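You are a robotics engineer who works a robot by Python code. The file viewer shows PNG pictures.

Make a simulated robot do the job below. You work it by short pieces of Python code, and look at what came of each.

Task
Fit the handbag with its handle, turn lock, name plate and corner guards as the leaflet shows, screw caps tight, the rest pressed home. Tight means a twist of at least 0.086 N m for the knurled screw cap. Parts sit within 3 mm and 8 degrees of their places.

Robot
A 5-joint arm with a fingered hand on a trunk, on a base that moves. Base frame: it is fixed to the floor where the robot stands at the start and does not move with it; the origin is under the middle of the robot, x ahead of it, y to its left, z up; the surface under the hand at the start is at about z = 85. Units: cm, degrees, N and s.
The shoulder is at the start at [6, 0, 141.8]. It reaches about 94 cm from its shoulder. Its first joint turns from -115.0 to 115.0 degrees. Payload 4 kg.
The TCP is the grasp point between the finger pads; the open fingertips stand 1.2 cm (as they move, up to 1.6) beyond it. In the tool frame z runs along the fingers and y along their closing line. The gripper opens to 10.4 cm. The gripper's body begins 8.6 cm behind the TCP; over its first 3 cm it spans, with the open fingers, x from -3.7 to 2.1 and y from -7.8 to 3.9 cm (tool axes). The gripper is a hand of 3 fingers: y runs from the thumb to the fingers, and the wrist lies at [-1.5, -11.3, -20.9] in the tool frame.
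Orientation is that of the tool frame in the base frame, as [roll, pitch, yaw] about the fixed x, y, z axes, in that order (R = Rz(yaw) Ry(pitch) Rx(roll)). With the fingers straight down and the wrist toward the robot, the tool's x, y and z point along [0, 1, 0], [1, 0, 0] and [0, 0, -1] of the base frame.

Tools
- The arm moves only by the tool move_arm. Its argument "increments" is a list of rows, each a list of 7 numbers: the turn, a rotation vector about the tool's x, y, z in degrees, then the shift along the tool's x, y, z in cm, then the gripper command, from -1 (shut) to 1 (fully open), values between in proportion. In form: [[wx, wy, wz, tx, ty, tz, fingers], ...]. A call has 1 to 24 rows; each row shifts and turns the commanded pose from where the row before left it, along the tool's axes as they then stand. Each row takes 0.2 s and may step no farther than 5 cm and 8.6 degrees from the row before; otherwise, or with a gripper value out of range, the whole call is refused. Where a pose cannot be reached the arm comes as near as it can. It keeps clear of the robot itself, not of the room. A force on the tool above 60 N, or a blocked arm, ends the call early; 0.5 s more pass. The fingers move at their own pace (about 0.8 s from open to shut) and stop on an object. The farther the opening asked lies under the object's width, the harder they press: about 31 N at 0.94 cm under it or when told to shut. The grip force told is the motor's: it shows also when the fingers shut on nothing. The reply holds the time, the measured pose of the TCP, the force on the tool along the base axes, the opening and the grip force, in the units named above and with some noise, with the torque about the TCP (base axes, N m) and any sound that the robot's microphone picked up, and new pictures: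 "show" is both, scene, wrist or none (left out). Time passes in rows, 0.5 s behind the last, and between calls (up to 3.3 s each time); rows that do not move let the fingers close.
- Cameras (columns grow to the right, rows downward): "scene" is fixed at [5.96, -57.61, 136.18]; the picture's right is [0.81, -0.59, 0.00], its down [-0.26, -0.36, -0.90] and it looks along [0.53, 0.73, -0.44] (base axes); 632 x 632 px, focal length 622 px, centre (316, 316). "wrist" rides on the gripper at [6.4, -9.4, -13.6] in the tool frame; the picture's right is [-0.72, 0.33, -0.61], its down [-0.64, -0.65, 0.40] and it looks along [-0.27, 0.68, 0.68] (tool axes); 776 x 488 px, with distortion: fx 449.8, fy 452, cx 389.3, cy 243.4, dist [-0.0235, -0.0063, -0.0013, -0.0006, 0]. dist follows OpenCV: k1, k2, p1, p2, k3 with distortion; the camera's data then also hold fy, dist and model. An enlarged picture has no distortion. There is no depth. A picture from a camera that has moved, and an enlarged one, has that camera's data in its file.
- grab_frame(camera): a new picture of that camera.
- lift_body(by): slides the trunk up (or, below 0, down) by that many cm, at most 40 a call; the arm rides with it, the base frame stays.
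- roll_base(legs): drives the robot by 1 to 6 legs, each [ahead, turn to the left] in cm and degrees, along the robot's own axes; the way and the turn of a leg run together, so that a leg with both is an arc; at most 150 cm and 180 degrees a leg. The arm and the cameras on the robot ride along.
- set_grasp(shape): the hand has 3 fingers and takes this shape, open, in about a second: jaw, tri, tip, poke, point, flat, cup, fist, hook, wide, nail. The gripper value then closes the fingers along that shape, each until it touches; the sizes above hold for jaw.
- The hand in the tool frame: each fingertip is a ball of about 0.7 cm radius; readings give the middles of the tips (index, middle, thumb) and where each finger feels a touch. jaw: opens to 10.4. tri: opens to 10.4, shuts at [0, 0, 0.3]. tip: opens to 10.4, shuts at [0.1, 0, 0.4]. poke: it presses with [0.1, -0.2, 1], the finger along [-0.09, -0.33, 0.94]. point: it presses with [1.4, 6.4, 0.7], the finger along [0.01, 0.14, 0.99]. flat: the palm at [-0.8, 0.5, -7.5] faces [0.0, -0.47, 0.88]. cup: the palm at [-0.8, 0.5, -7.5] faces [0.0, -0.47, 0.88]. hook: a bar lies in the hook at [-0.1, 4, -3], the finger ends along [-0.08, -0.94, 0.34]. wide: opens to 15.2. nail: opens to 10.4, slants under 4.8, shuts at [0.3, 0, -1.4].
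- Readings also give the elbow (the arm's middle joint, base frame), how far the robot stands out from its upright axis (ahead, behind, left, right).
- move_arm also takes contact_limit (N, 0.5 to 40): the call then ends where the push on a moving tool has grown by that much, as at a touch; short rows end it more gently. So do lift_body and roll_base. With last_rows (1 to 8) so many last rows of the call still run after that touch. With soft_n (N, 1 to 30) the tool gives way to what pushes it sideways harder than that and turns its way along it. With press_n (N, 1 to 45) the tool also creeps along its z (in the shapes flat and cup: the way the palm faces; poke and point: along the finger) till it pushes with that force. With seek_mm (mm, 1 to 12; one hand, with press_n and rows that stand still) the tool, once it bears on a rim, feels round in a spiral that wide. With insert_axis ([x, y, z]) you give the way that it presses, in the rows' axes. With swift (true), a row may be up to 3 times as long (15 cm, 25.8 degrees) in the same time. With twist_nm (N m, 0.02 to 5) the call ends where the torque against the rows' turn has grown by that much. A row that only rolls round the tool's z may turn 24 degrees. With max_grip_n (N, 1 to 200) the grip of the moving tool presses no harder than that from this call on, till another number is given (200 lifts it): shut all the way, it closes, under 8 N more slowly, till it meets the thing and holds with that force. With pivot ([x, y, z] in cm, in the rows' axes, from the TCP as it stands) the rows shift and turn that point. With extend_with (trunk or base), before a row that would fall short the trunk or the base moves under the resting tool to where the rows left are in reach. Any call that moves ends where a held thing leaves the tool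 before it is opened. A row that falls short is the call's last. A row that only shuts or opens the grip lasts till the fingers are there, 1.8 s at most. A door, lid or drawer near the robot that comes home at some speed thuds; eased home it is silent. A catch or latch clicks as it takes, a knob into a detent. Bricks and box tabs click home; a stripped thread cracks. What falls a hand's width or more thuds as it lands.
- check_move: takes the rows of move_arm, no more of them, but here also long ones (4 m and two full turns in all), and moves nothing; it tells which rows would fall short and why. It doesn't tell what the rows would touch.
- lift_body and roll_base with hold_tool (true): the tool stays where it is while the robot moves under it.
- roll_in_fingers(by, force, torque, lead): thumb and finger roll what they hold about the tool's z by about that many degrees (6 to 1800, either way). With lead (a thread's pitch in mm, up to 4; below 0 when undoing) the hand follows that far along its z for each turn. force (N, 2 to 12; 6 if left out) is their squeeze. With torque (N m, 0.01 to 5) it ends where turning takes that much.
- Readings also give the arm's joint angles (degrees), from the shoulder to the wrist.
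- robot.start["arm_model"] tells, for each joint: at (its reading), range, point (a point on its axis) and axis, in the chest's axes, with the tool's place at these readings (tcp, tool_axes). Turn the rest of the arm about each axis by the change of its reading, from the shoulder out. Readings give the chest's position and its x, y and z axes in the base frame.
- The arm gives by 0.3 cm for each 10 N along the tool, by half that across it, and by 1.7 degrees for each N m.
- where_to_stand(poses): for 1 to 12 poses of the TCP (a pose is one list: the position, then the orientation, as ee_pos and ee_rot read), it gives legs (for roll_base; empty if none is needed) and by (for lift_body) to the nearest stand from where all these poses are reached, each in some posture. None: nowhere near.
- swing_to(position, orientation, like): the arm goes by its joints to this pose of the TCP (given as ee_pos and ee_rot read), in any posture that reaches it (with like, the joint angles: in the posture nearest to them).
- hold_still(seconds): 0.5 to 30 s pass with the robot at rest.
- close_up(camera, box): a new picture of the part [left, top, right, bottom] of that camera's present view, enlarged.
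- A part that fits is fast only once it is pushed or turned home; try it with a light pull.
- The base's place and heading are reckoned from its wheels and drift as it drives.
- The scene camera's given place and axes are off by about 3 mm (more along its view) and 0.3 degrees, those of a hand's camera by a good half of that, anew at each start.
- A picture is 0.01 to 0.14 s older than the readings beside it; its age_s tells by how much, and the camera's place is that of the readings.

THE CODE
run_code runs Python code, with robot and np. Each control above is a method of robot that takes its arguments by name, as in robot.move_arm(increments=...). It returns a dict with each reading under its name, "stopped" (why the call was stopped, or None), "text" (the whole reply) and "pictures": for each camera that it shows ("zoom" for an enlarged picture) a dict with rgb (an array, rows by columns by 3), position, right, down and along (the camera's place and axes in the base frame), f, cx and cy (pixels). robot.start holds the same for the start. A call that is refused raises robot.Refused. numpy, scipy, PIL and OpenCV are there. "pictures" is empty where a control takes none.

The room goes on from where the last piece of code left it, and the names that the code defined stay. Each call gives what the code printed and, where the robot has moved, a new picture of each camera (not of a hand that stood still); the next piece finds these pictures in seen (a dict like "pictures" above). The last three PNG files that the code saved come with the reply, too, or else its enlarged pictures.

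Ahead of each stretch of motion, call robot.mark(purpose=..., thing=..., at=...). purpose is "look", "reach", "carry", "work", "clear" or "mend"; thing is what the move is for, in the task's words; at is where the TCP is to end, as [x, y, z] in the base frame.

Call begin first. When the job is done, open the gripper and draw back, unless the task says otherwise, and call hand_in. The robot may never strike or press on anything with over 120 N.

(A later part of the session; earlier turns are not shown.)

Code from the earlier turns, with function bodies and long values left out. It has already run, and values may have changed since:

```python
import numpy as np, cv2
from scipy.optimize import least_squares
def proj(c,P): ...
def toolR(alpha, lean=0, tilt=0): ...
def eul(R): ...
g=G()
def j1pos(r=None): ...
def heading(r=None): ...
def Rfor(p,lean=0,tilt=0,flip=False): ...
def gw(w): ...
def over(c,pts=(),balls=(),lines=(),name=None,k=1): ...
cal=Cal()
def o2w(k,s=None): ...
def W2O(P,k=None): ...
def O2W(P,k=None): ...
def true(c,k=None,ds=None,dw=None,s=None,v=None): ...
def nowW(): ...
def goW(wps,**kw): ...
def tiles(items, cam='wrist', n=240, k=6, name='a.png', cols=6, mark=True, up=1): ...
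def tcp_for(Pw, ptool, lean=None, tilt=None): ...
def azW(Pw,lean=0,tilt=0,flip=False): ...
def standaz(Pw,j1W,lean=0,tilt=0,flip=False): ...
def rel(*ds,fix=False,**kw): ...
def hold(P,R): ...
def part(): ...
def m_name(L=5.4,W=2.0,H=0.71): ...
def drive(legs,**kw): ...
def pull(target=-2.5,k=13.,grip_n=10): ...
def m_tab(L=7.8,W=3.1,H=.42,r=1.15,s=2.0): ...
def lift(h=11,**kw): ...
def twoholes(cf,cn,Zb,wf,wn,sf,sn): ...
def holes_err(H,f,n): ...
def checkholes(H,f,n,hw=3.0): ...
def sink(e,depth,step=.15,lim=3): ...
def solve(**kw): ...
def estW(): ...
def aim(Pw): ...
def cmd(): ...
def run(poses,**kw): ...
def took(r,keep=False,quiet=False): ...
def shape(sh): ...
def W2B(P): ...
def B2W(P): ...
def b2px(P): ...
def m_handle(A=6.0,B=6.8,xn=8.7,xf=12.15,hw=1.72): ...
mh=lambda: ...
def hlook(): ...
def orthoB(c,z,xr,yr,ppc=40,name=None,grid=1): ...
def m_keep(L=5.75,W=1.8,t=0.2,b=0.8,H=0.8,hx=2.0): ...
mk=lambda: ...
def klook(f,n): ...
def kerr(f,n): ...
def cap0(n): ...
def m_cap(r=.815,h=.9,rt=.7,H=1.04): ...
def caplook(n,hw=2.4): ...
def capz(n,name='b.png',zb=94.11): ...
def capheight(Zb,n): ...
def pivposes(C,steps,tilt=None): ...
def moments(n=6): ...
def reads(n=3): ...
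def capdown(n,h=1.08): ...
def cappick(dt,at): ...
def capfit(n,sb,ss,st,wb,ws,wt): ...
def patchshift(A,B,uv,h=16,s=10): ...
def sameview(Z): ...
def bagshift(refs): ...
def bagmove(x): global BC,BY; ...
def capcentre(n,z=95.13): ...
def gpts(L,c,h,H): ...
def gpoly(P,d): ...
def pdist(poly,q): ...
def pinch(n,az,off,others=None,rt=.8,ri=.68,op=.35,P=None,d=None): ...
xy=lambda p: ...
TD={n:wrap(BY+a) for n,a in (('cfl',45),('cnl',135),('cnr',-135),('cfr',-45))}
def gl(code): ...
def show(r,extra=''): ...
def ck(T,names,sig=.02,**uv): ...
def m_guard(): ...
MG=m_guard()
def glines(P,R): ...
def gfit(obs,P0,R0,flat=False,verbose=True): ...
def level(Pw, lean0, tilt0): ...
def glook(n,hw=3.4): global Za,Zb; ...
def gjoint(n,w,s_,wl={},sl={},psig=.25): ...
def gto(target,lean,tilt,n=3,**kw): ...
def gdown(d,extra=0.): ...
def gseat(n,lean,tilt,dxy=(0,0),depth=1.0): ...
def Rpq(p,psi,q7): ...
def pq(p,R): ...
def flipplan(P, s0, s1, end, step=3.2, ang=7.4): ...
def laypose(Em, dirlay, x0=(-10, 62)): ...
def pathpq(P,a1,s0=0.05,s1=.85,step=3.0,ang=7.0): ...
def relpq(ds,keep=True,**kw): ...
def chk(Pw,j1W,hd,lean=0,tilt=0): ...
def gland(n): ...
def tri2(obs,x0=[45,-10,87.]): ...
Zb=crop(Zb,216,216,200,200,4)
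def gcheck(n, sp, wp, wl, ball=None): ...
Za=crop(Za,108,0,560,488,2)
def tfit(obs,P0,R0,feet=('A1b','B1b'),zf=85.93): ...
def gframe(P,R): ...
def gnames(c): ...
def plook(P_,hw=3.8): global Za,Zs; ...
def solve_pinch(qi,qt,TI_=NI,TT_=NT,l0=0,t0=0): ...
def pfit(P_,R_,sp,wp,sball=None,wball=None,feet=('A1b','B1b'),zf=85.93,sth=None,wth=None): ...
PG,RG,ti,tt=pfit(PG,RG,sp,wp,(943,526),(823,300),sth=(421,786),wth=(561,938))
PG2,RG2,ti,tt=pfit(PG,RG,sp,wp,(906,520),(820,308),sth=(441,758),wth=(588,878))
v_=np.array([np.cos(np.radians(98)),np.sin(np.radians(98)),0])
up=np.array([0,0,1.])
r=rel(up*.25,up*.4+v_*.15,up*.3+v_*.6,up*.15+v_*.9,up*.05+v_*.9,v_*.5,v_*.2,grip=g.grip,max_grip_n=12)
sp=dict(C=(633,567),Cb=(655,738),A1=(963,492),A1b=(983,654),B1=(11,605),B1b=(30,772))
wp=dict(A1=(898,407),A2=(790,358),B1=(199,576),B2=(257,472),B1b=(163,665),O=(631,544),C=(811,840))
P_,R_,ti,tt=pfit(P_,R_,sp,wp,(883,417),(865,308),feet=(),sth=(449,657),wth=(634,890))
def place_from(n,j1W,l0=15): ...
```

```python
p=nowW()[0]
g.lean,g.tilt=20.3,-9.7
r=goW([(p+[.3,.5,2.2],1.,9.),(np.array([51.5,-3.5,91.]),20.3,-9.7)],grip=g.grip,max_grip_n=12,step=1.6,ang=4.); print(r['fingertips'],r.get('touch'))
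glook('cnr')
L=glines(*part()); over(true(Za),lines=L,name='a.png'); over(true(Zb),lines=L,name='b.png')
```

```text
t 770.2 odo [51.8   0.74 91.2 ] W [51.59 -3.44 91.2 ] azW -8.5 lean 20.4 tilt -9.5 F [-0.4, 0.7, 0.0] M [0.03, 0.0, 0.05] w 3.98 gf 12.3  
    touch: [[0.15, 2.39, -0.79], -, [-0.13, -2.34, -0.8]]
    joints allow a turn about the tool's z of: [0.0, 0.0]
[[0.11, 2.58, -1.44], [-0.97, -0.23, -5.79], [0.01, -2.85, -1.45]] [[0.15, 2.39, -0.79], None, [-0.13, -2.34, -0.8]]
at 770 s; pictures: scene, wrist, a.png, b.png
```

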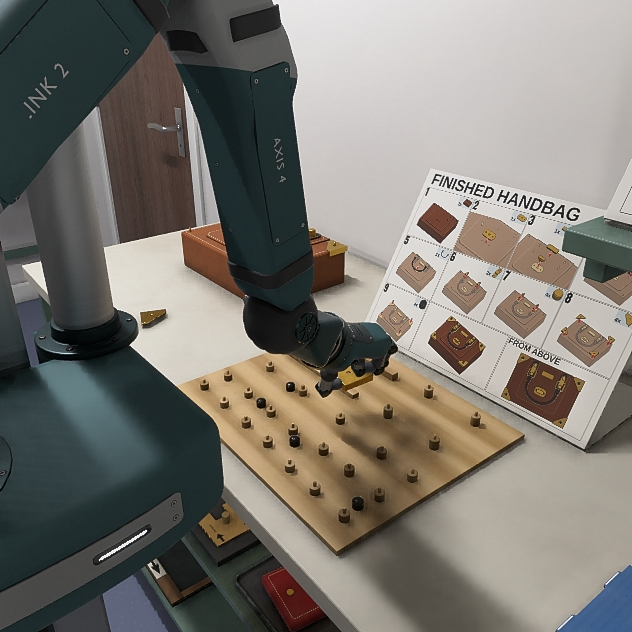

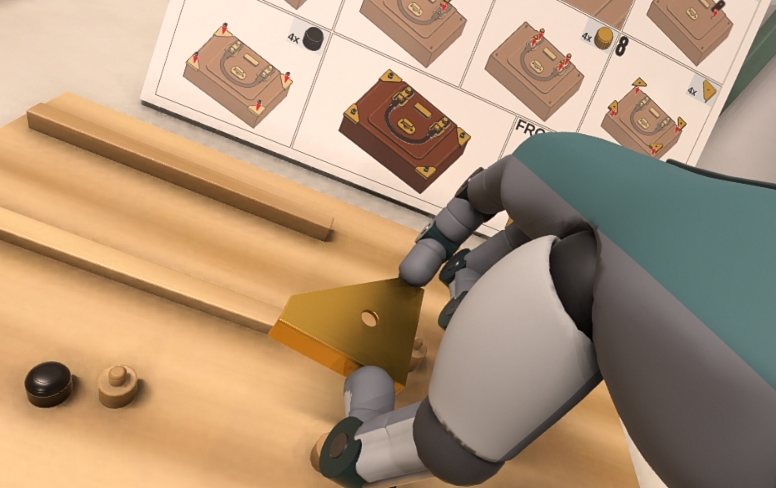

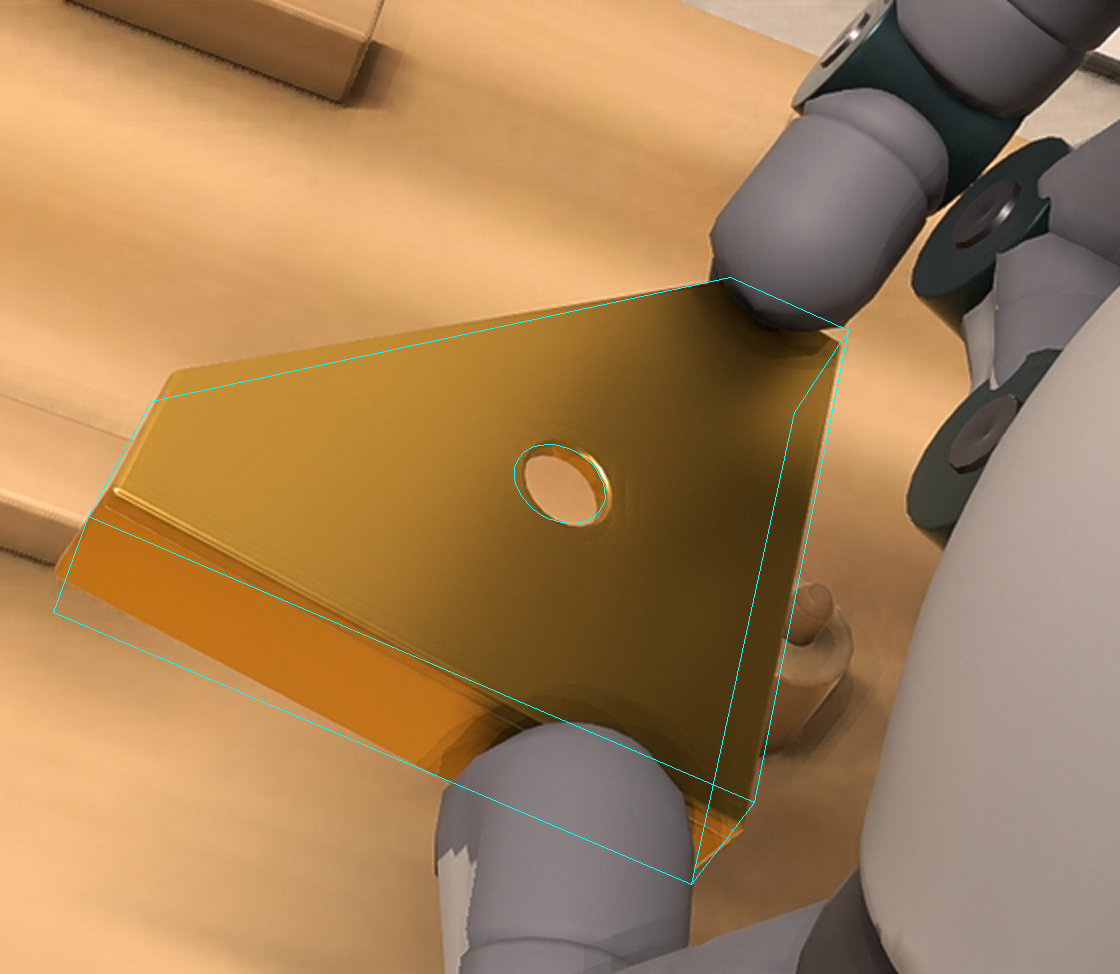

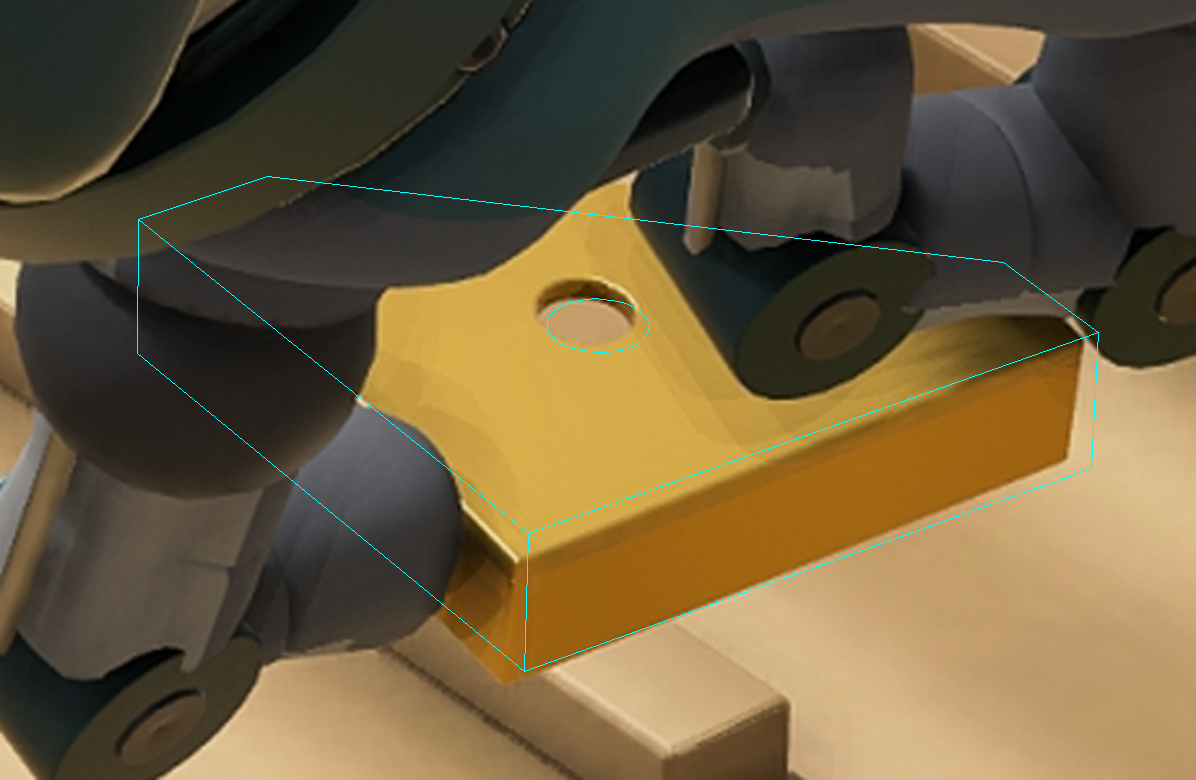

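```python
Zs=Zb
sp=dict(C=(521,562),Cb=(507,686),A1=(1081,342),A1b=(1067,459),O=(586,307))
wp=dict(A1=(843,343),B1=(111,490),B2=(177,371),B1b=(53,572),O=(568,484),C=(745,826),Cb=(683,880))
del wp['Cb']
P_,R_=part(); P_,R_,ti,tt=pfit(P_,R_,sp,wp,None,(806,234),feet=(),sth=(367,524),wth=(564,850))
hold(P_-g.poff,R_)
Cg,Eg=gframe(P_,R_); p,Rt=nowW(); p=p+g.poff
for nm,t in (('idx touch',[.15,2.39,-.79]),('th touch',[-.13,-2.34,-.8])): print(nm,(Eg.T@(p+Rt@t-Cg)).round(2))
for j1y in (8,12,16,20): print(j1y,*place_from('cnr',[1.,j1y]),TD['cnr'])
```

```text
guard [50.823 -2.731 92.505] [  -5.4    7.5 -138.3] rms 0.66 hand off [ 0.04  0.14 -0.01] tips [ 0.16  2.65 -1.48] [ 0.06 -2.79 -1.48] TCP [51.51 -3.35 91.  ]
 index a,b,n [4.91 0.73 0.45] z 92.86  thumb [-0.46  1.03 -0.39] z 91.93
in hand [ 1.042 -0.514 -1.334] part rpy now [  -5.384    7.485 -138.256] tool az -8.5
idx touch [ 4.76  0.86 -0.26]
th touch [ 0.09  0.92 -1.02]
8 [11.005 -8.7  ] -121.73499187353265 -131.67027362609863
12 [11.005 -8.7  ] -125.11575637857274 -131.67027362609863
16 [11.005 -8.7  ] -128.6408615564702 -131.67027362609863
20 [11.005 -8.7  ] -132.29218185337885 -131.67027362609863
at 770 s; pictures: none, as the robot has not moved
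```

```python
g.lean,g.tilt=7.5,-8.7
r=goW([(np.array([48.5,-5.,91.5]),7.5,-8.7)],grip=g.grip,max_grip_n=12,step=1.6,ang=4.); print(r['fingertips'],r.get('touch'))
r=drive([[-43.5,-4.]]); print(r['fingertips'],r.get('touch'))
c=true(g.cam); over(c,pts=[cal.L[p] for p in ['cnr_t','cnr_b','cnl_t','snr_c','snl_c','sfr_c','pr_t','pl_t']],name='c.png')
glook('cnr')
L=glines(*part()); over(true(Za),lines=L,name='a.png'); over(true(Zb),lines=L,name='b.png')
```

```text
t 772.1 odo [48.96 -1.04 91.67] W [48.62 -4.97 91.67] azW 4.4 lean 7.5 tilt -8.3 F [0.0, -0.1, 0.3] M [0.02, 0.0, 0.02] w 3.97 gf 11.8  
    touch: [[-0.05, 2.46, -0.72], -, [-0.25, -2.27, -0.84]]
    joints allow a turn about the tool's z of: [0.0, 0.0]
[[0.11, 2.58, -1.44], [-0.97, -0.23, -5.79], [0.01, -2.85, -1.45]] [[-0.05, 2.46, -0.72], None, [-0.25, -2.27, -0.84]]
t 774.8 odo [44.95 39.26 91.76] W [47.99 35.43 91.76] azW 0.4 lean 7.7 tilt -8.4 F [0.8, -0.2, -1.2] M [0.02, 0.01, 0.01] w 3.97 gf 11.7  
    touch: [[0.01, 2.39, -0.8], -, [-0.19, -2.31, -0.8]]
   J1 W [  0.336  25.904 119.865] base W [ 0.391 31.904] heading W -90.53
[[0.11, 2.58, -1.44], [-0.97, -0.23, -5.79], [0.01, -2.85, -1.45]] [[0.01, 2.39, -0.8], None, [-0.19, -2.31, -0.8]]
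at 775 s; pictures: scene, wrist, c.png, a.png, b.png
```

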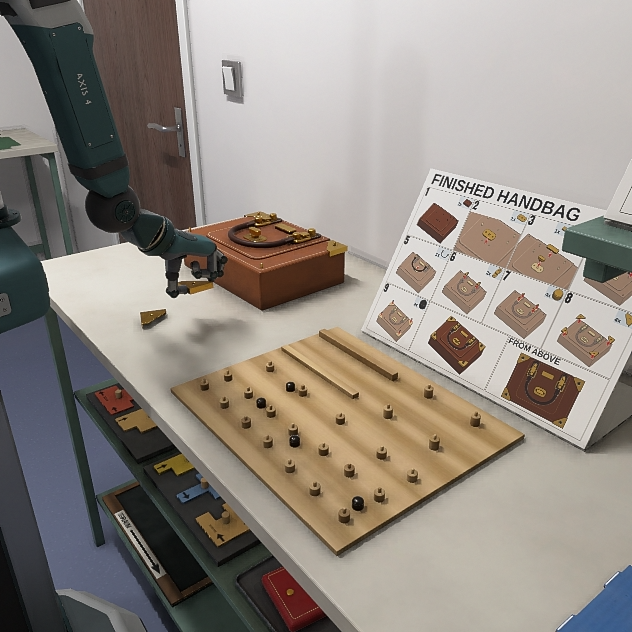

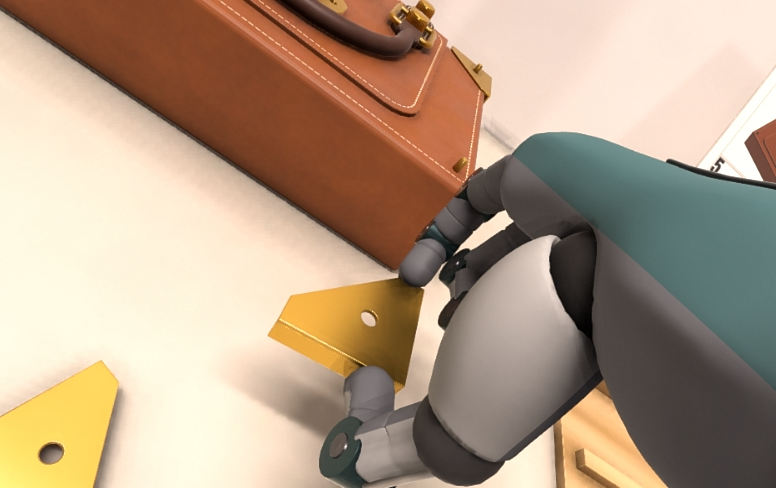

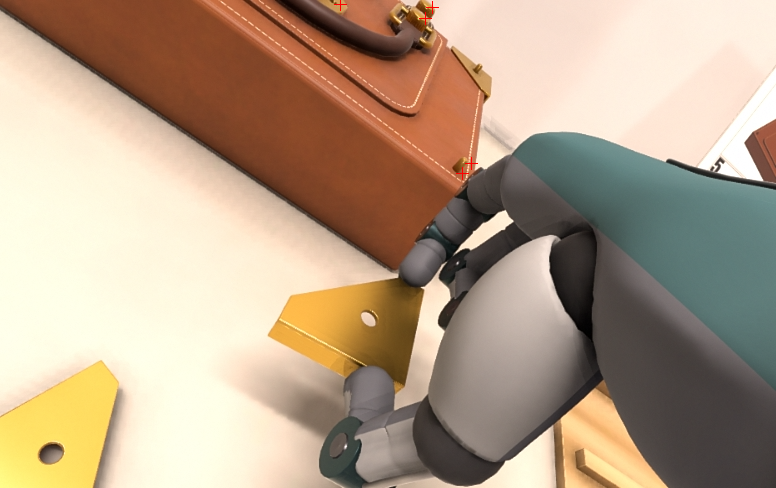

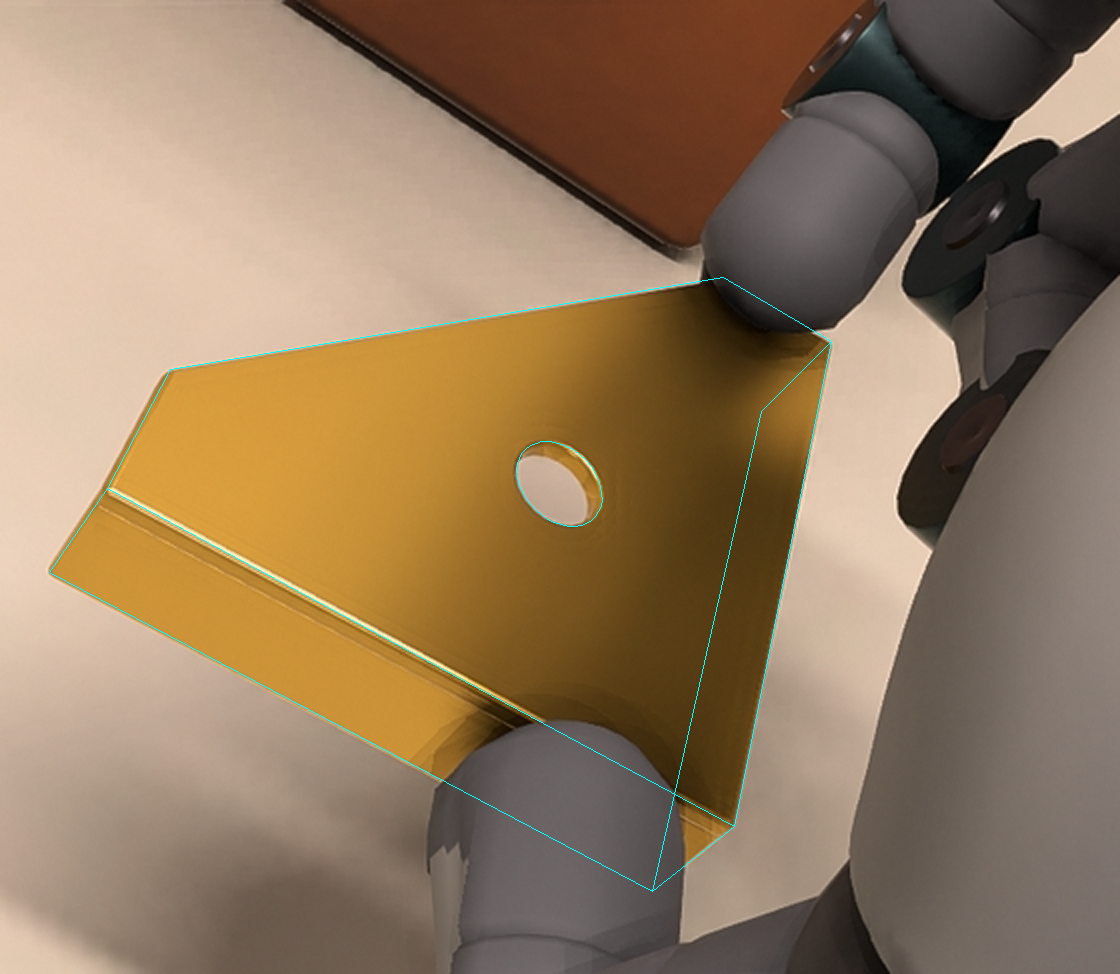

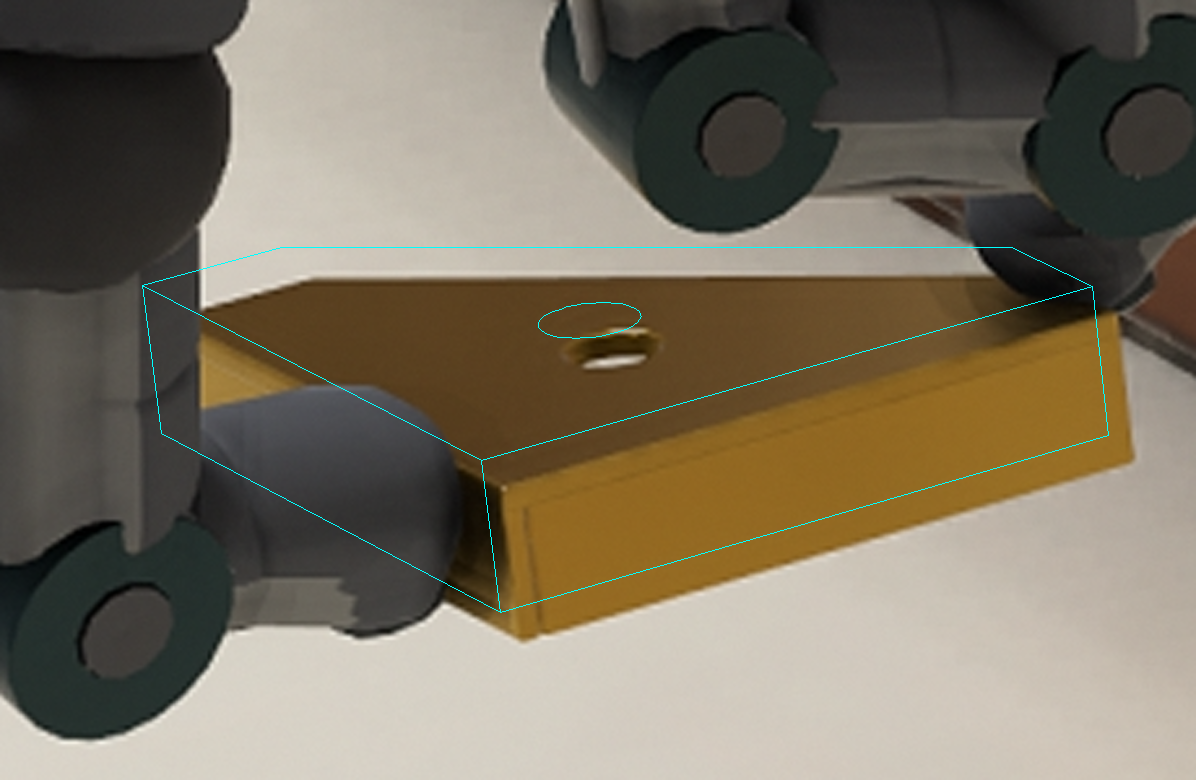

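```python
gland('G1')
names=['cnr_t','cfr_t','snr_c','sfr_c','G1O','G1B1','G1B2','G1A1','G1A2']
c=true(g.cam); names=[n for n in names if 0<proj(c,cal.L[n])[0]<776 and 0<proj(c,cal.L[n])[1]<488]; print(names)
T=tiles(names)
print(bagshift() if 1 else '')
```

```text
['cnr_t', 'cfr_t', 'snr_c', 'sfr_c', 'G1O', 'G1B1', 'G1B2']
Traceback (most recent call last):
  File "code350", line 5, in <module>
    print(bagshift() if 1 else '')
          ~~~~~~~~^^
TypeError: bagshift() missing 1 required positional argument: 'refs'
at 775 s; pictures: a.png
```

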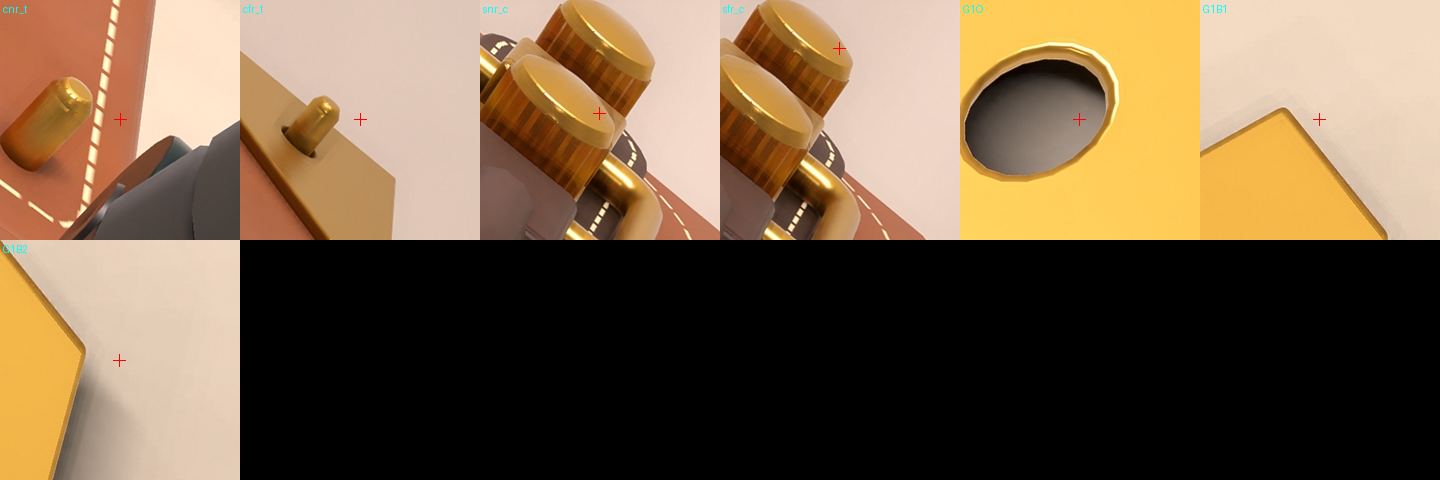

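```python
ck(T,names,cnr_t=(78,89),cfr_t=(329,102),snr_c=(567,92),sfr_c=(808,30),G1O=(1041,109),G1B1=(1282,109),G1B2=(83,349))
solve(only=cal.k)
print(O2W(j1pos()),heading()+cal.stand[cal.k][2],nowW()[0])
def held_at(n,lean,tilt,dz=1.):
    tg=tcp_for(cal.L[n+'_t']+[0,0,dz],g.Pt,lean,tilt); R=toolR(azW(tg,lean,tilt),lean,tilt)@g.Rt; P=cal.L[n+'_t']+[0,0,dz]
    print('lean %.1f tilt %.1f'%(lean,tilt),'rpy',np.round(eul(R),1),'want %.1f'%TD[n],{k:round(float((R@MG[k])[2]),2) for k in ('C','A1','B1','A2','B2')}); return tg
for le in (11,9,8,7,6): held_at('cnr',le,-8.7)
held_at('cnr',7.5,-10)
glook('cnr'); L=glines(*part()); over(true(Zb),lines=L,name='b.png')
```

```text
rms cm 0.049 worst [(('cnr_t', 21, 'W'), [0.07, 0.09]), (('snr_c', 21, 'W'), [-0.02, 0.03]), (('sfr_c', 21, 'W'), [-0.02, -0.02])]
stand 21 [ 2.491  0.342 -5.382] view [-0.001  0.001  0.066  0.027 -0.033 -0.002]
[  0.215  26.033 119.865] -91.01743125805501 [47.723 35.109 91.698]
lean 11.0 tilt -8.7 rpy [   0.   -0. -138.] want -131.7 {'C': 0.0, 'A1': 0.0, 'B1': -0.0, 'A2': 0.0, 'B2': -0.0}
lean 9.0 tilt -8.7 rpy [   1.3   -1.5 -136.1] want -131.7 {'C': 0.07, 'A1': 0.06, 'B1': -0.09, 'A2': 0.02, 'B2': -0.09}
lean 8.0 tilt -8.7 rpy [   2.    -2.2 -135.2] want -131.7 {'C': 0.1, 'A1': 0.09, 'B1': -0.14, 'A2': 0.03, 'B2': -0.14}
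lean 7.0 tilt -8.7 rpy [   2.6   -3.  -134.2] want -131.7 {'C': 0.14, 'A1': 0.11, 'B1': -0.18, 'A2': 0.04, 'B2': -0.19}
lean 6.0 tilt -8.7 rpy [   3.3   -3.7 -133.2] want -131.7 {'C': 0.17, 'A1': 0.14, 'B1': -0.23, 'A2': 0.05, 'B2': -0.23}
lean 7.5 tilt -10.0 rpy [   3.3   -1.7 -134.5] want -131.7 {'C': 0.08, 'A1': 0.17, 'B1': -0.21, 'A2': 0.1, 'B2': -0.19}
at 775 s; pictures: a.png, b.png
```

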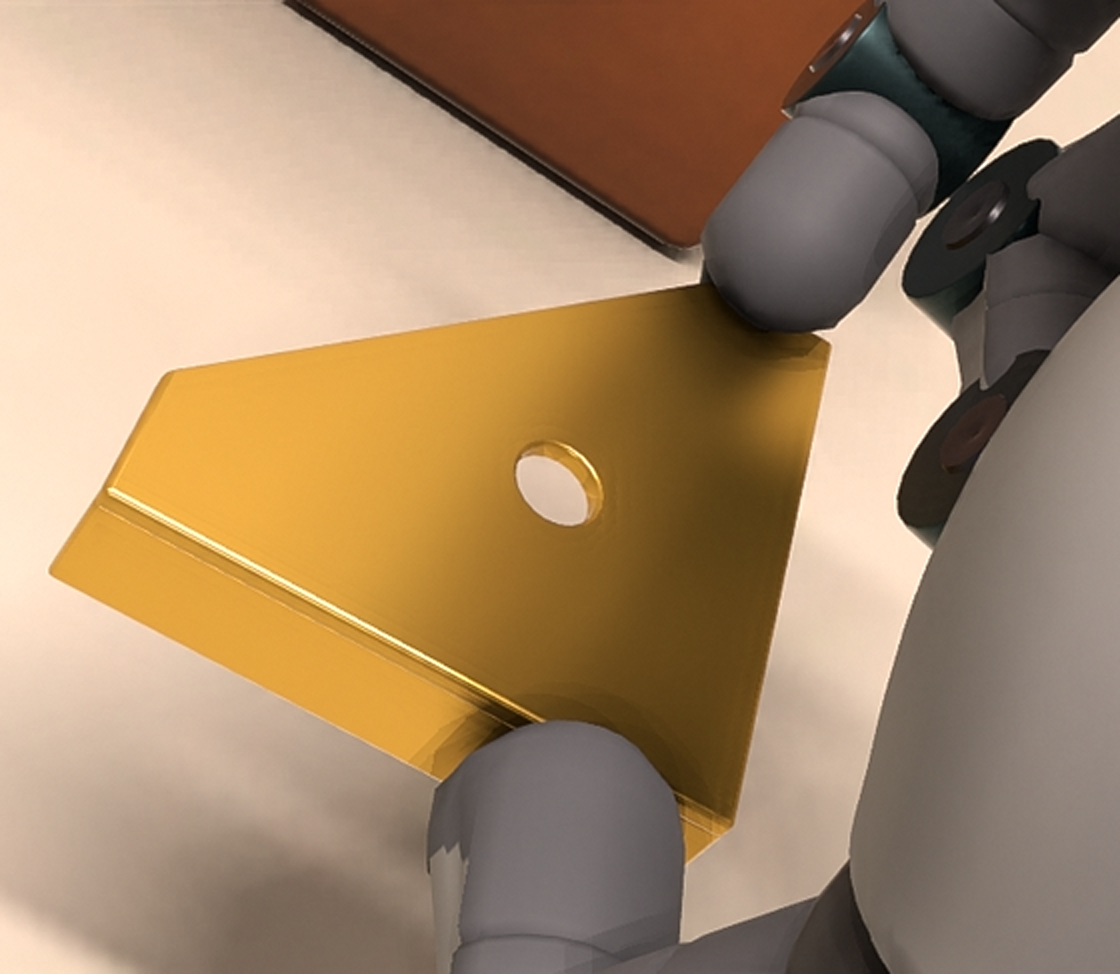

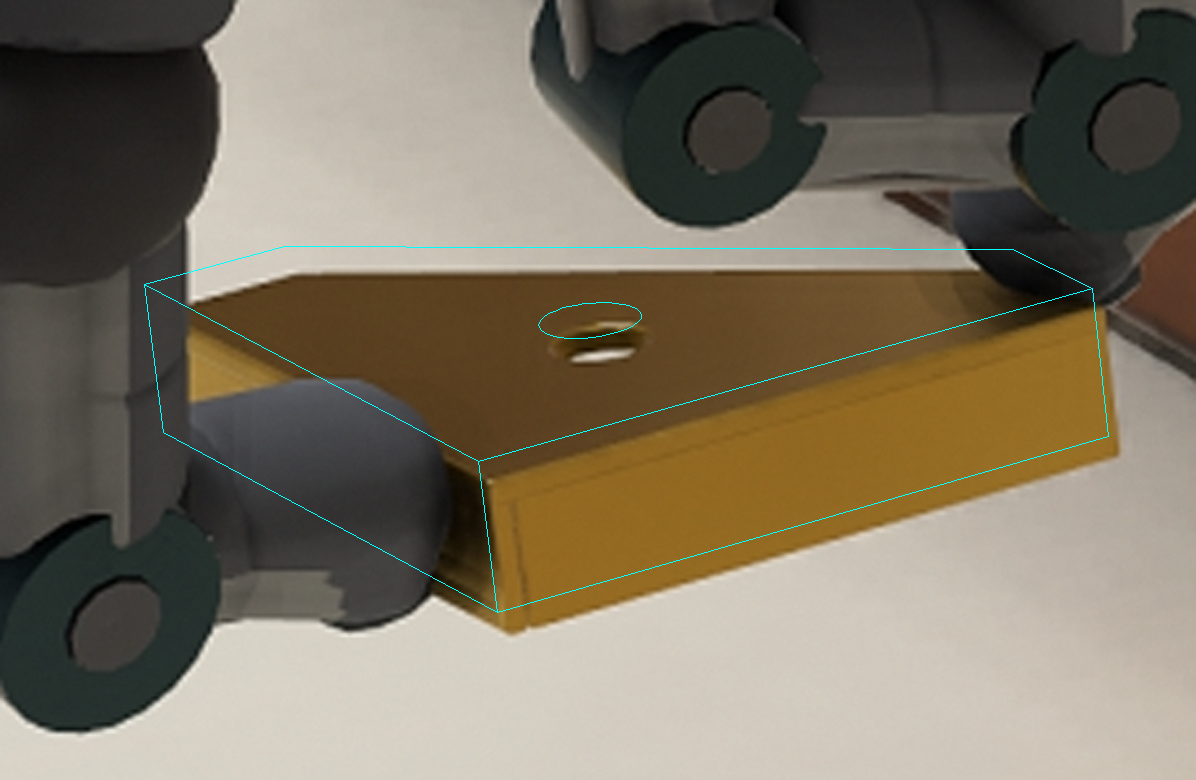

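```python
g.lean,g.tilt=6.,-8.7
tg=held_at('cnr',6,-8.7,1.05)-[0,0,0]; p=nowW()[0]; print(p,tg)
r=goW([(np.array([52,33.5,95.2]),6,-8.7),(tg+[-1.8,-.6,.9],6,-8.7),(tg,6,-8.7)],grip=g.grip,max_grip_n=12,step=2.,round_=2.); print(r['fingertips'],r.get('touch'))
glook('cnr'); L=glines(*part()); pts=[cal.L['cnr_t'],cal.L['cnr_b']]; over(true(Za),lines=L,pts=pts,name='a.png'); over(true(Zb),lines=L,pts=pts,name='b.png')
```

```text
lean 6.0 tilt -8.7 rpy [   3.3   -3.7 -133.2] want -131.7 {'C': 0.17, 'A1': 0.14, 'B1': -0.23, 'A2': 0.05, 'B2': -0.23}
[47.723 35.109 91.698] [60.812 33.526 93.772]
t 777.2 odo [57.95 39.04 93.78] W [60.87 33.71 93.78] azW -1.5 lean 6.1 tilt -8.8 F [0.0, 0.6, -0.2] M [-0.03, 0.02, 0.02] w 3.90 gf 10.5  
    touch: [[-0.04, 2.36, -0.67], -, [-0.19, -2.26, -0.79]]
    joints allow a turn about the tool's z of: [0.0, 0.0]
[[0.11, 2.58, -1.44], [-0.97, -0.23, -5.79], [0.03, -2.77, -1.36]] [[-0.04, 2.36, -0.67], None, [-0.19, -2.26, -0.79]]
at 777 s; pictures: scene, wrist, a.png, b.png
```

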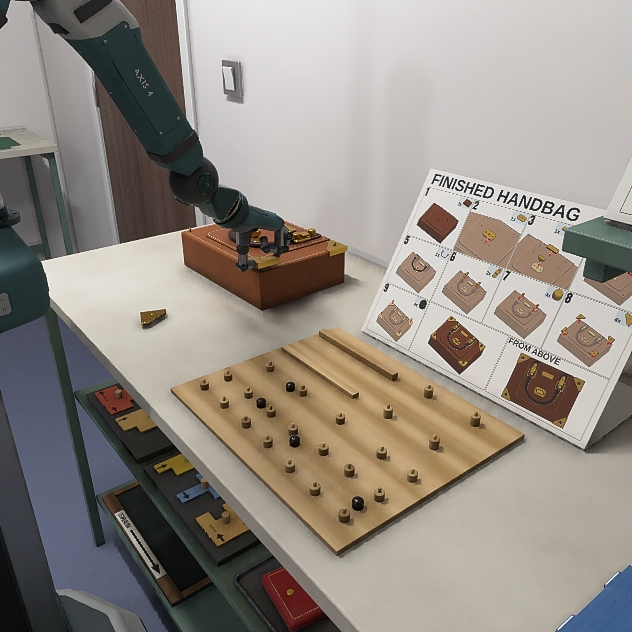

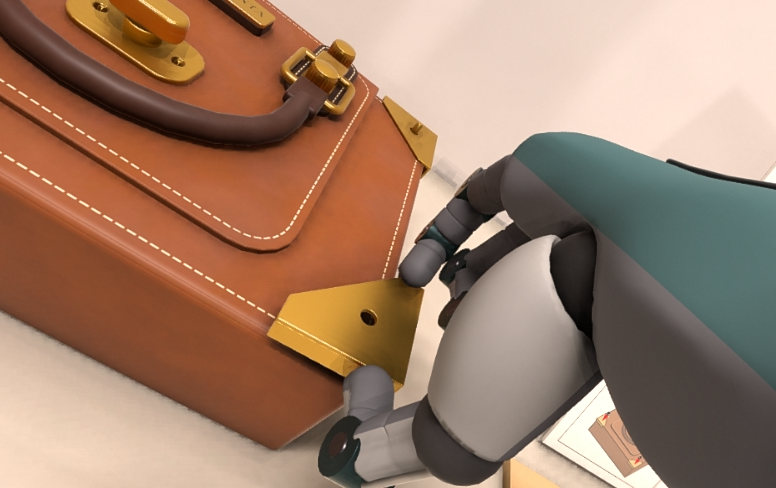

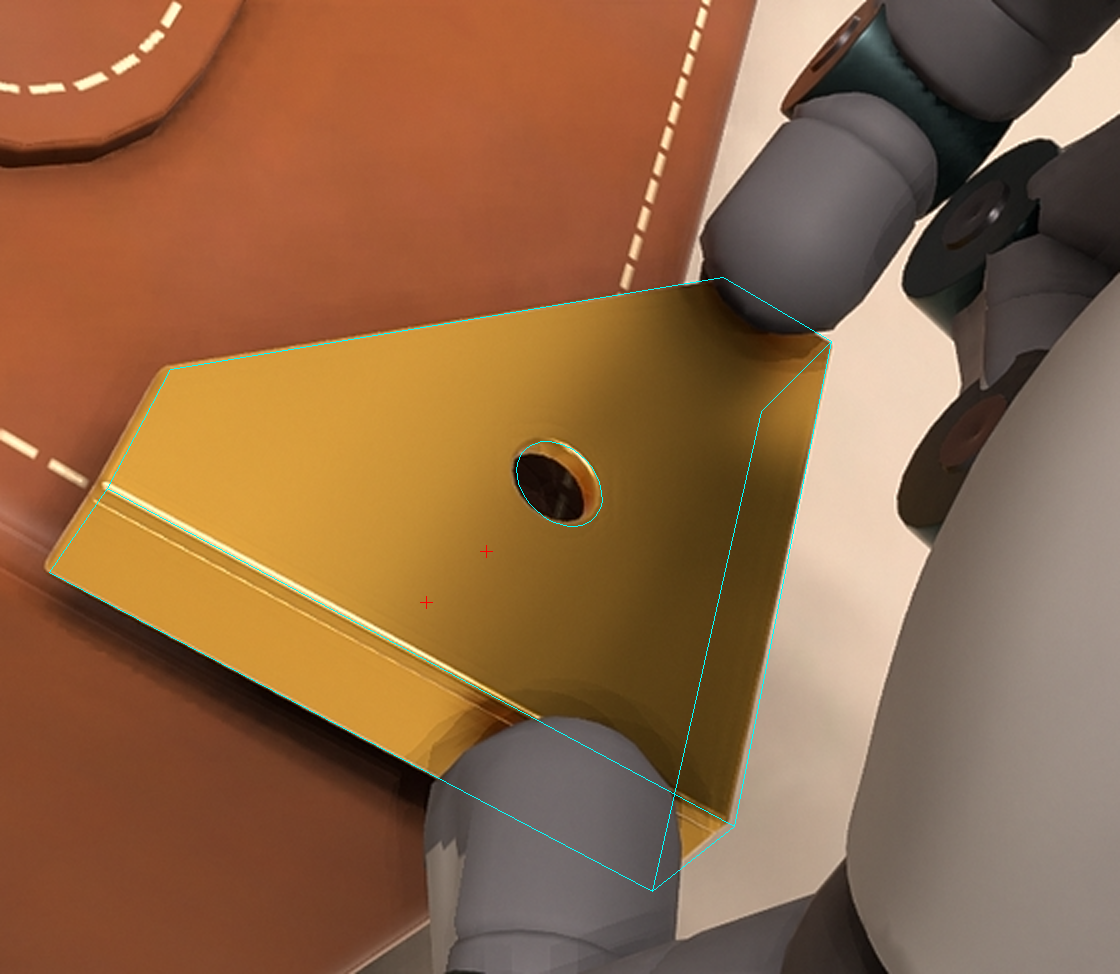

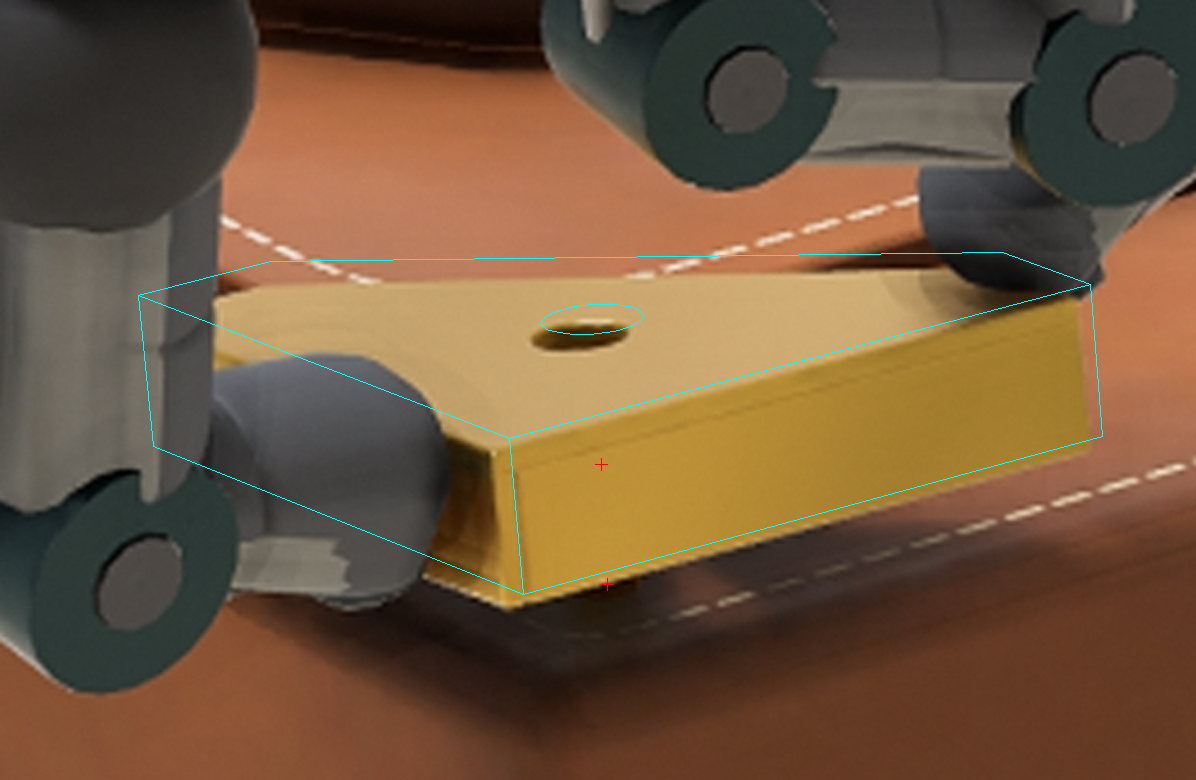

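```python
names=['cfr_t','snr_c','sfr_c','pr_t','pl_t']
T=tiles(names)
```

```text
at 777 s; pictures: a.png
```

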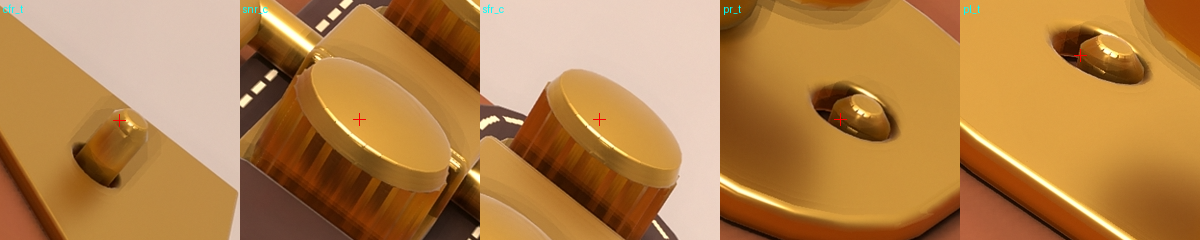

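```python
ck(T,names,cfr_t=(133,116),snr_c=(382,109),sfr_c=(623,110),pr_t=(866,105),pl_t=(1114,45))
solve(only=cal.k)
P_,R_,e=gjoint('cnr',dict(A1=(831,343),B1=(101,484),B2=(166,366),B1b=(43,567),O=(557,481),C=(733,826)),dict(C=(496,451),Cb=(510,610),A1=(1077,298),A1b=(1089,449),O=(580,335),B2=(256,285)),psig=.1)
```

```text
rms cm 0.043 worst [(('cnr_t', 21, 'W'), [0.07, 0.09]), (('sfr_c', 21, 'W'), [-0.04, 0.03]), (('cfr_t', 21, 'W'), [0.03, -0.03])]
stand 21 [ 2.419  0.299 -5.318] view [-0.075  0.013 -0.101 -0.061  0.008  0.053]
guard [60.017 34.532 94.986] rpy [   3.7   -4.1 -133.5] want yaw -131.7 rms 0.011 max 0.024 sd [0.06 0.08 0.05 0.3  0.24 0.2 ] hand off [ 0.07 -0.05 -0.01] in hand [ 1.08 -0.52 -1.35]
 to pin [ 0.092 -0.089 -0.923]
at 777 s; pictures: a.png, b.png
```

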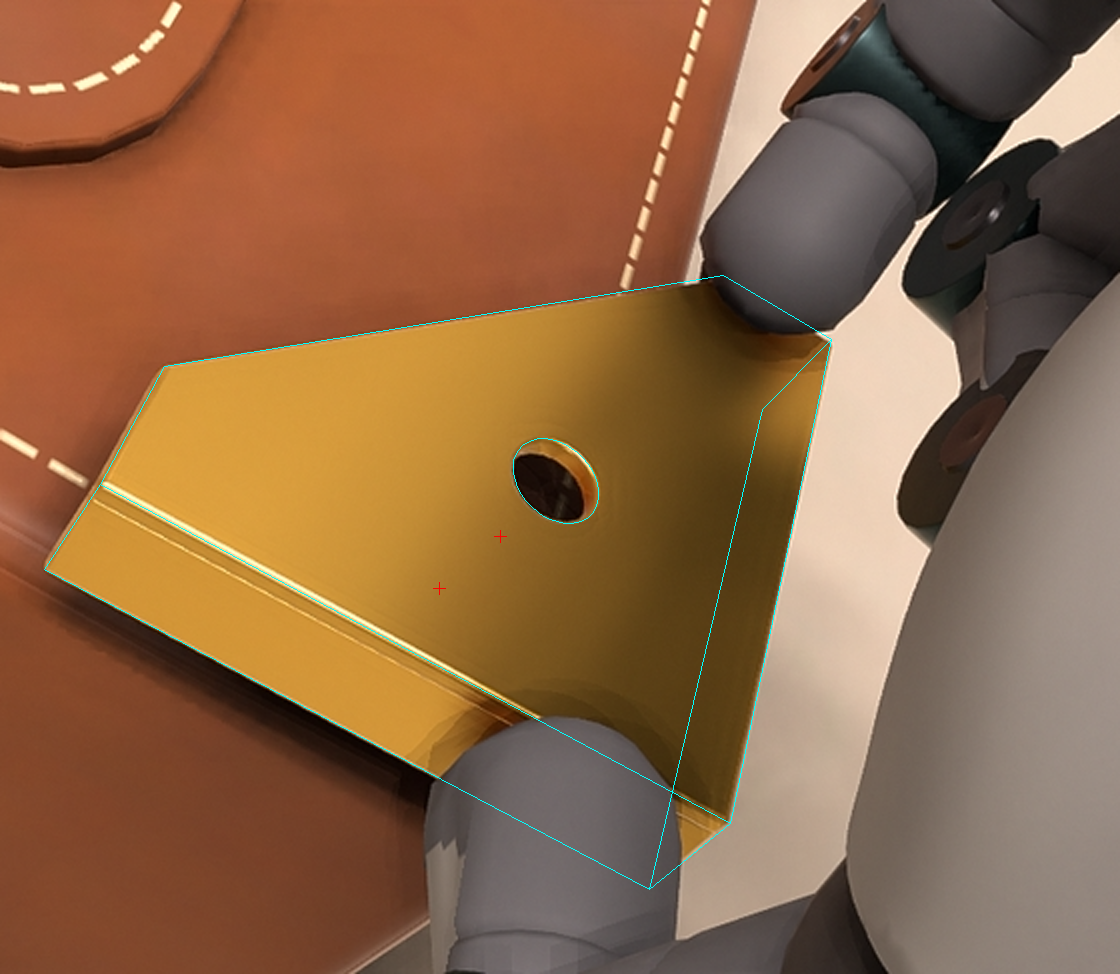

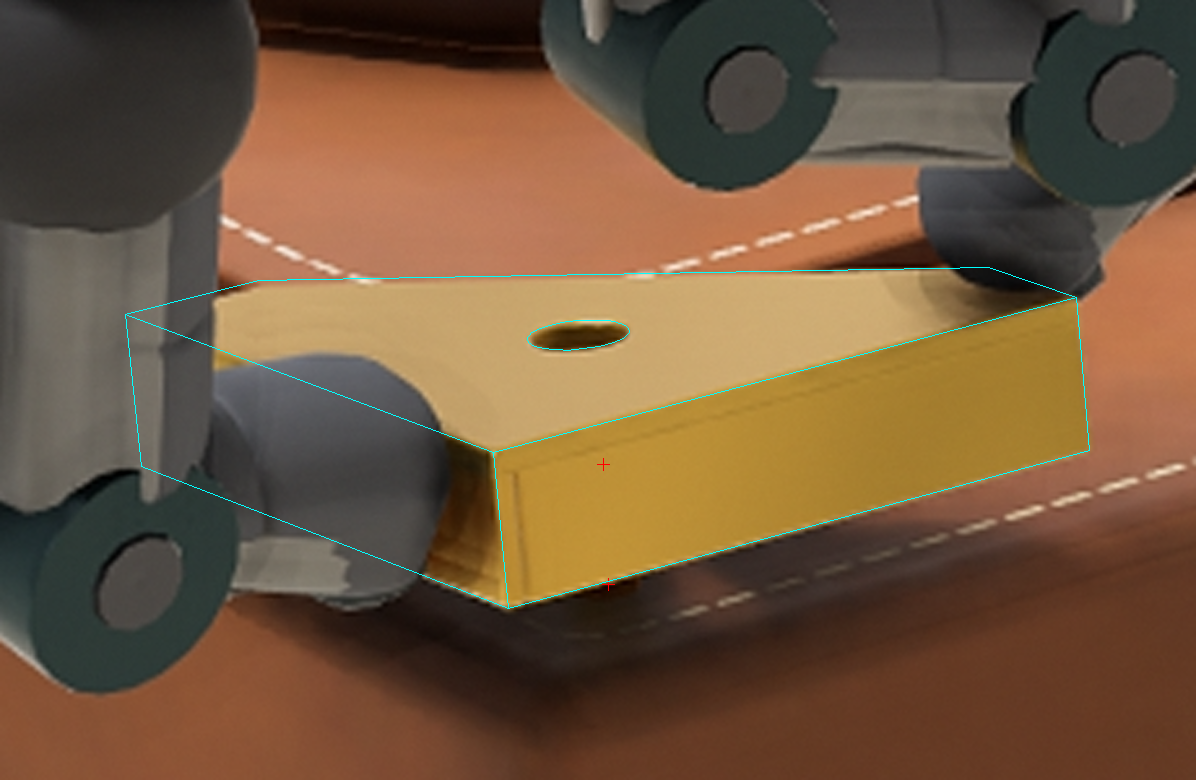

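```python
def gto(target,lean,tilt,n=3,**kw):
    p0,_=nowW(); p0=p0+g.hoff; g.hoff=np.zeros(3)
    l0,t0=g.lean,g.tilt; g.lean,g.tilt=float(lean),float(tilt)
    tg=tcp_for(target,g.Pt); A,_=o2w(cal.k); pc=cmd()[0]; d=A.T@(tg-p0)
    poses=[]
    for t in np.linspace(0,1,n+1)[1:]:
        txy=min(1,t*1.5); q=pc+d*[txy,txy,t]; poses.append((q,Rfor(q,l0+(lean-l0)*txy,t0+(tilt-t0)*txy,g.flip)))
    return run(poses+[poses[-1]],grip=g.grip,**kw)
r=gto(cal.L['cnr_t']+[-.02,-.02,.25],6.,-8.7,contact_limit=2); print(r.get('touch'))
glook('cnr'); L=glines(*part()); over(true(Za),pts=pts,name='a.png'); over(true(Zb),pts=pts,name='b.png')
```

```text
t 778.5 odo [58.07 38.85 93.02] W [60.89 33.54 93.02] azW -1.5 lean 6.1 tilt -8.7 F [-0.4, -0.9, -0.3] M [0.01, 0.03, 0.01] w 3.52 gf 3.7  
    touch: [[0.01, 2.44, -0.89], -, [-0.12, -2.11, -0.74]]
    joints allow a turn about the tool's z of: [0.0, 0.0]
[[0.01, 2.44, -0.89], None, [-0.12, -2.11, -0.74]]
at 778 s; pictures: scene, wrist, a.png, b.png
```

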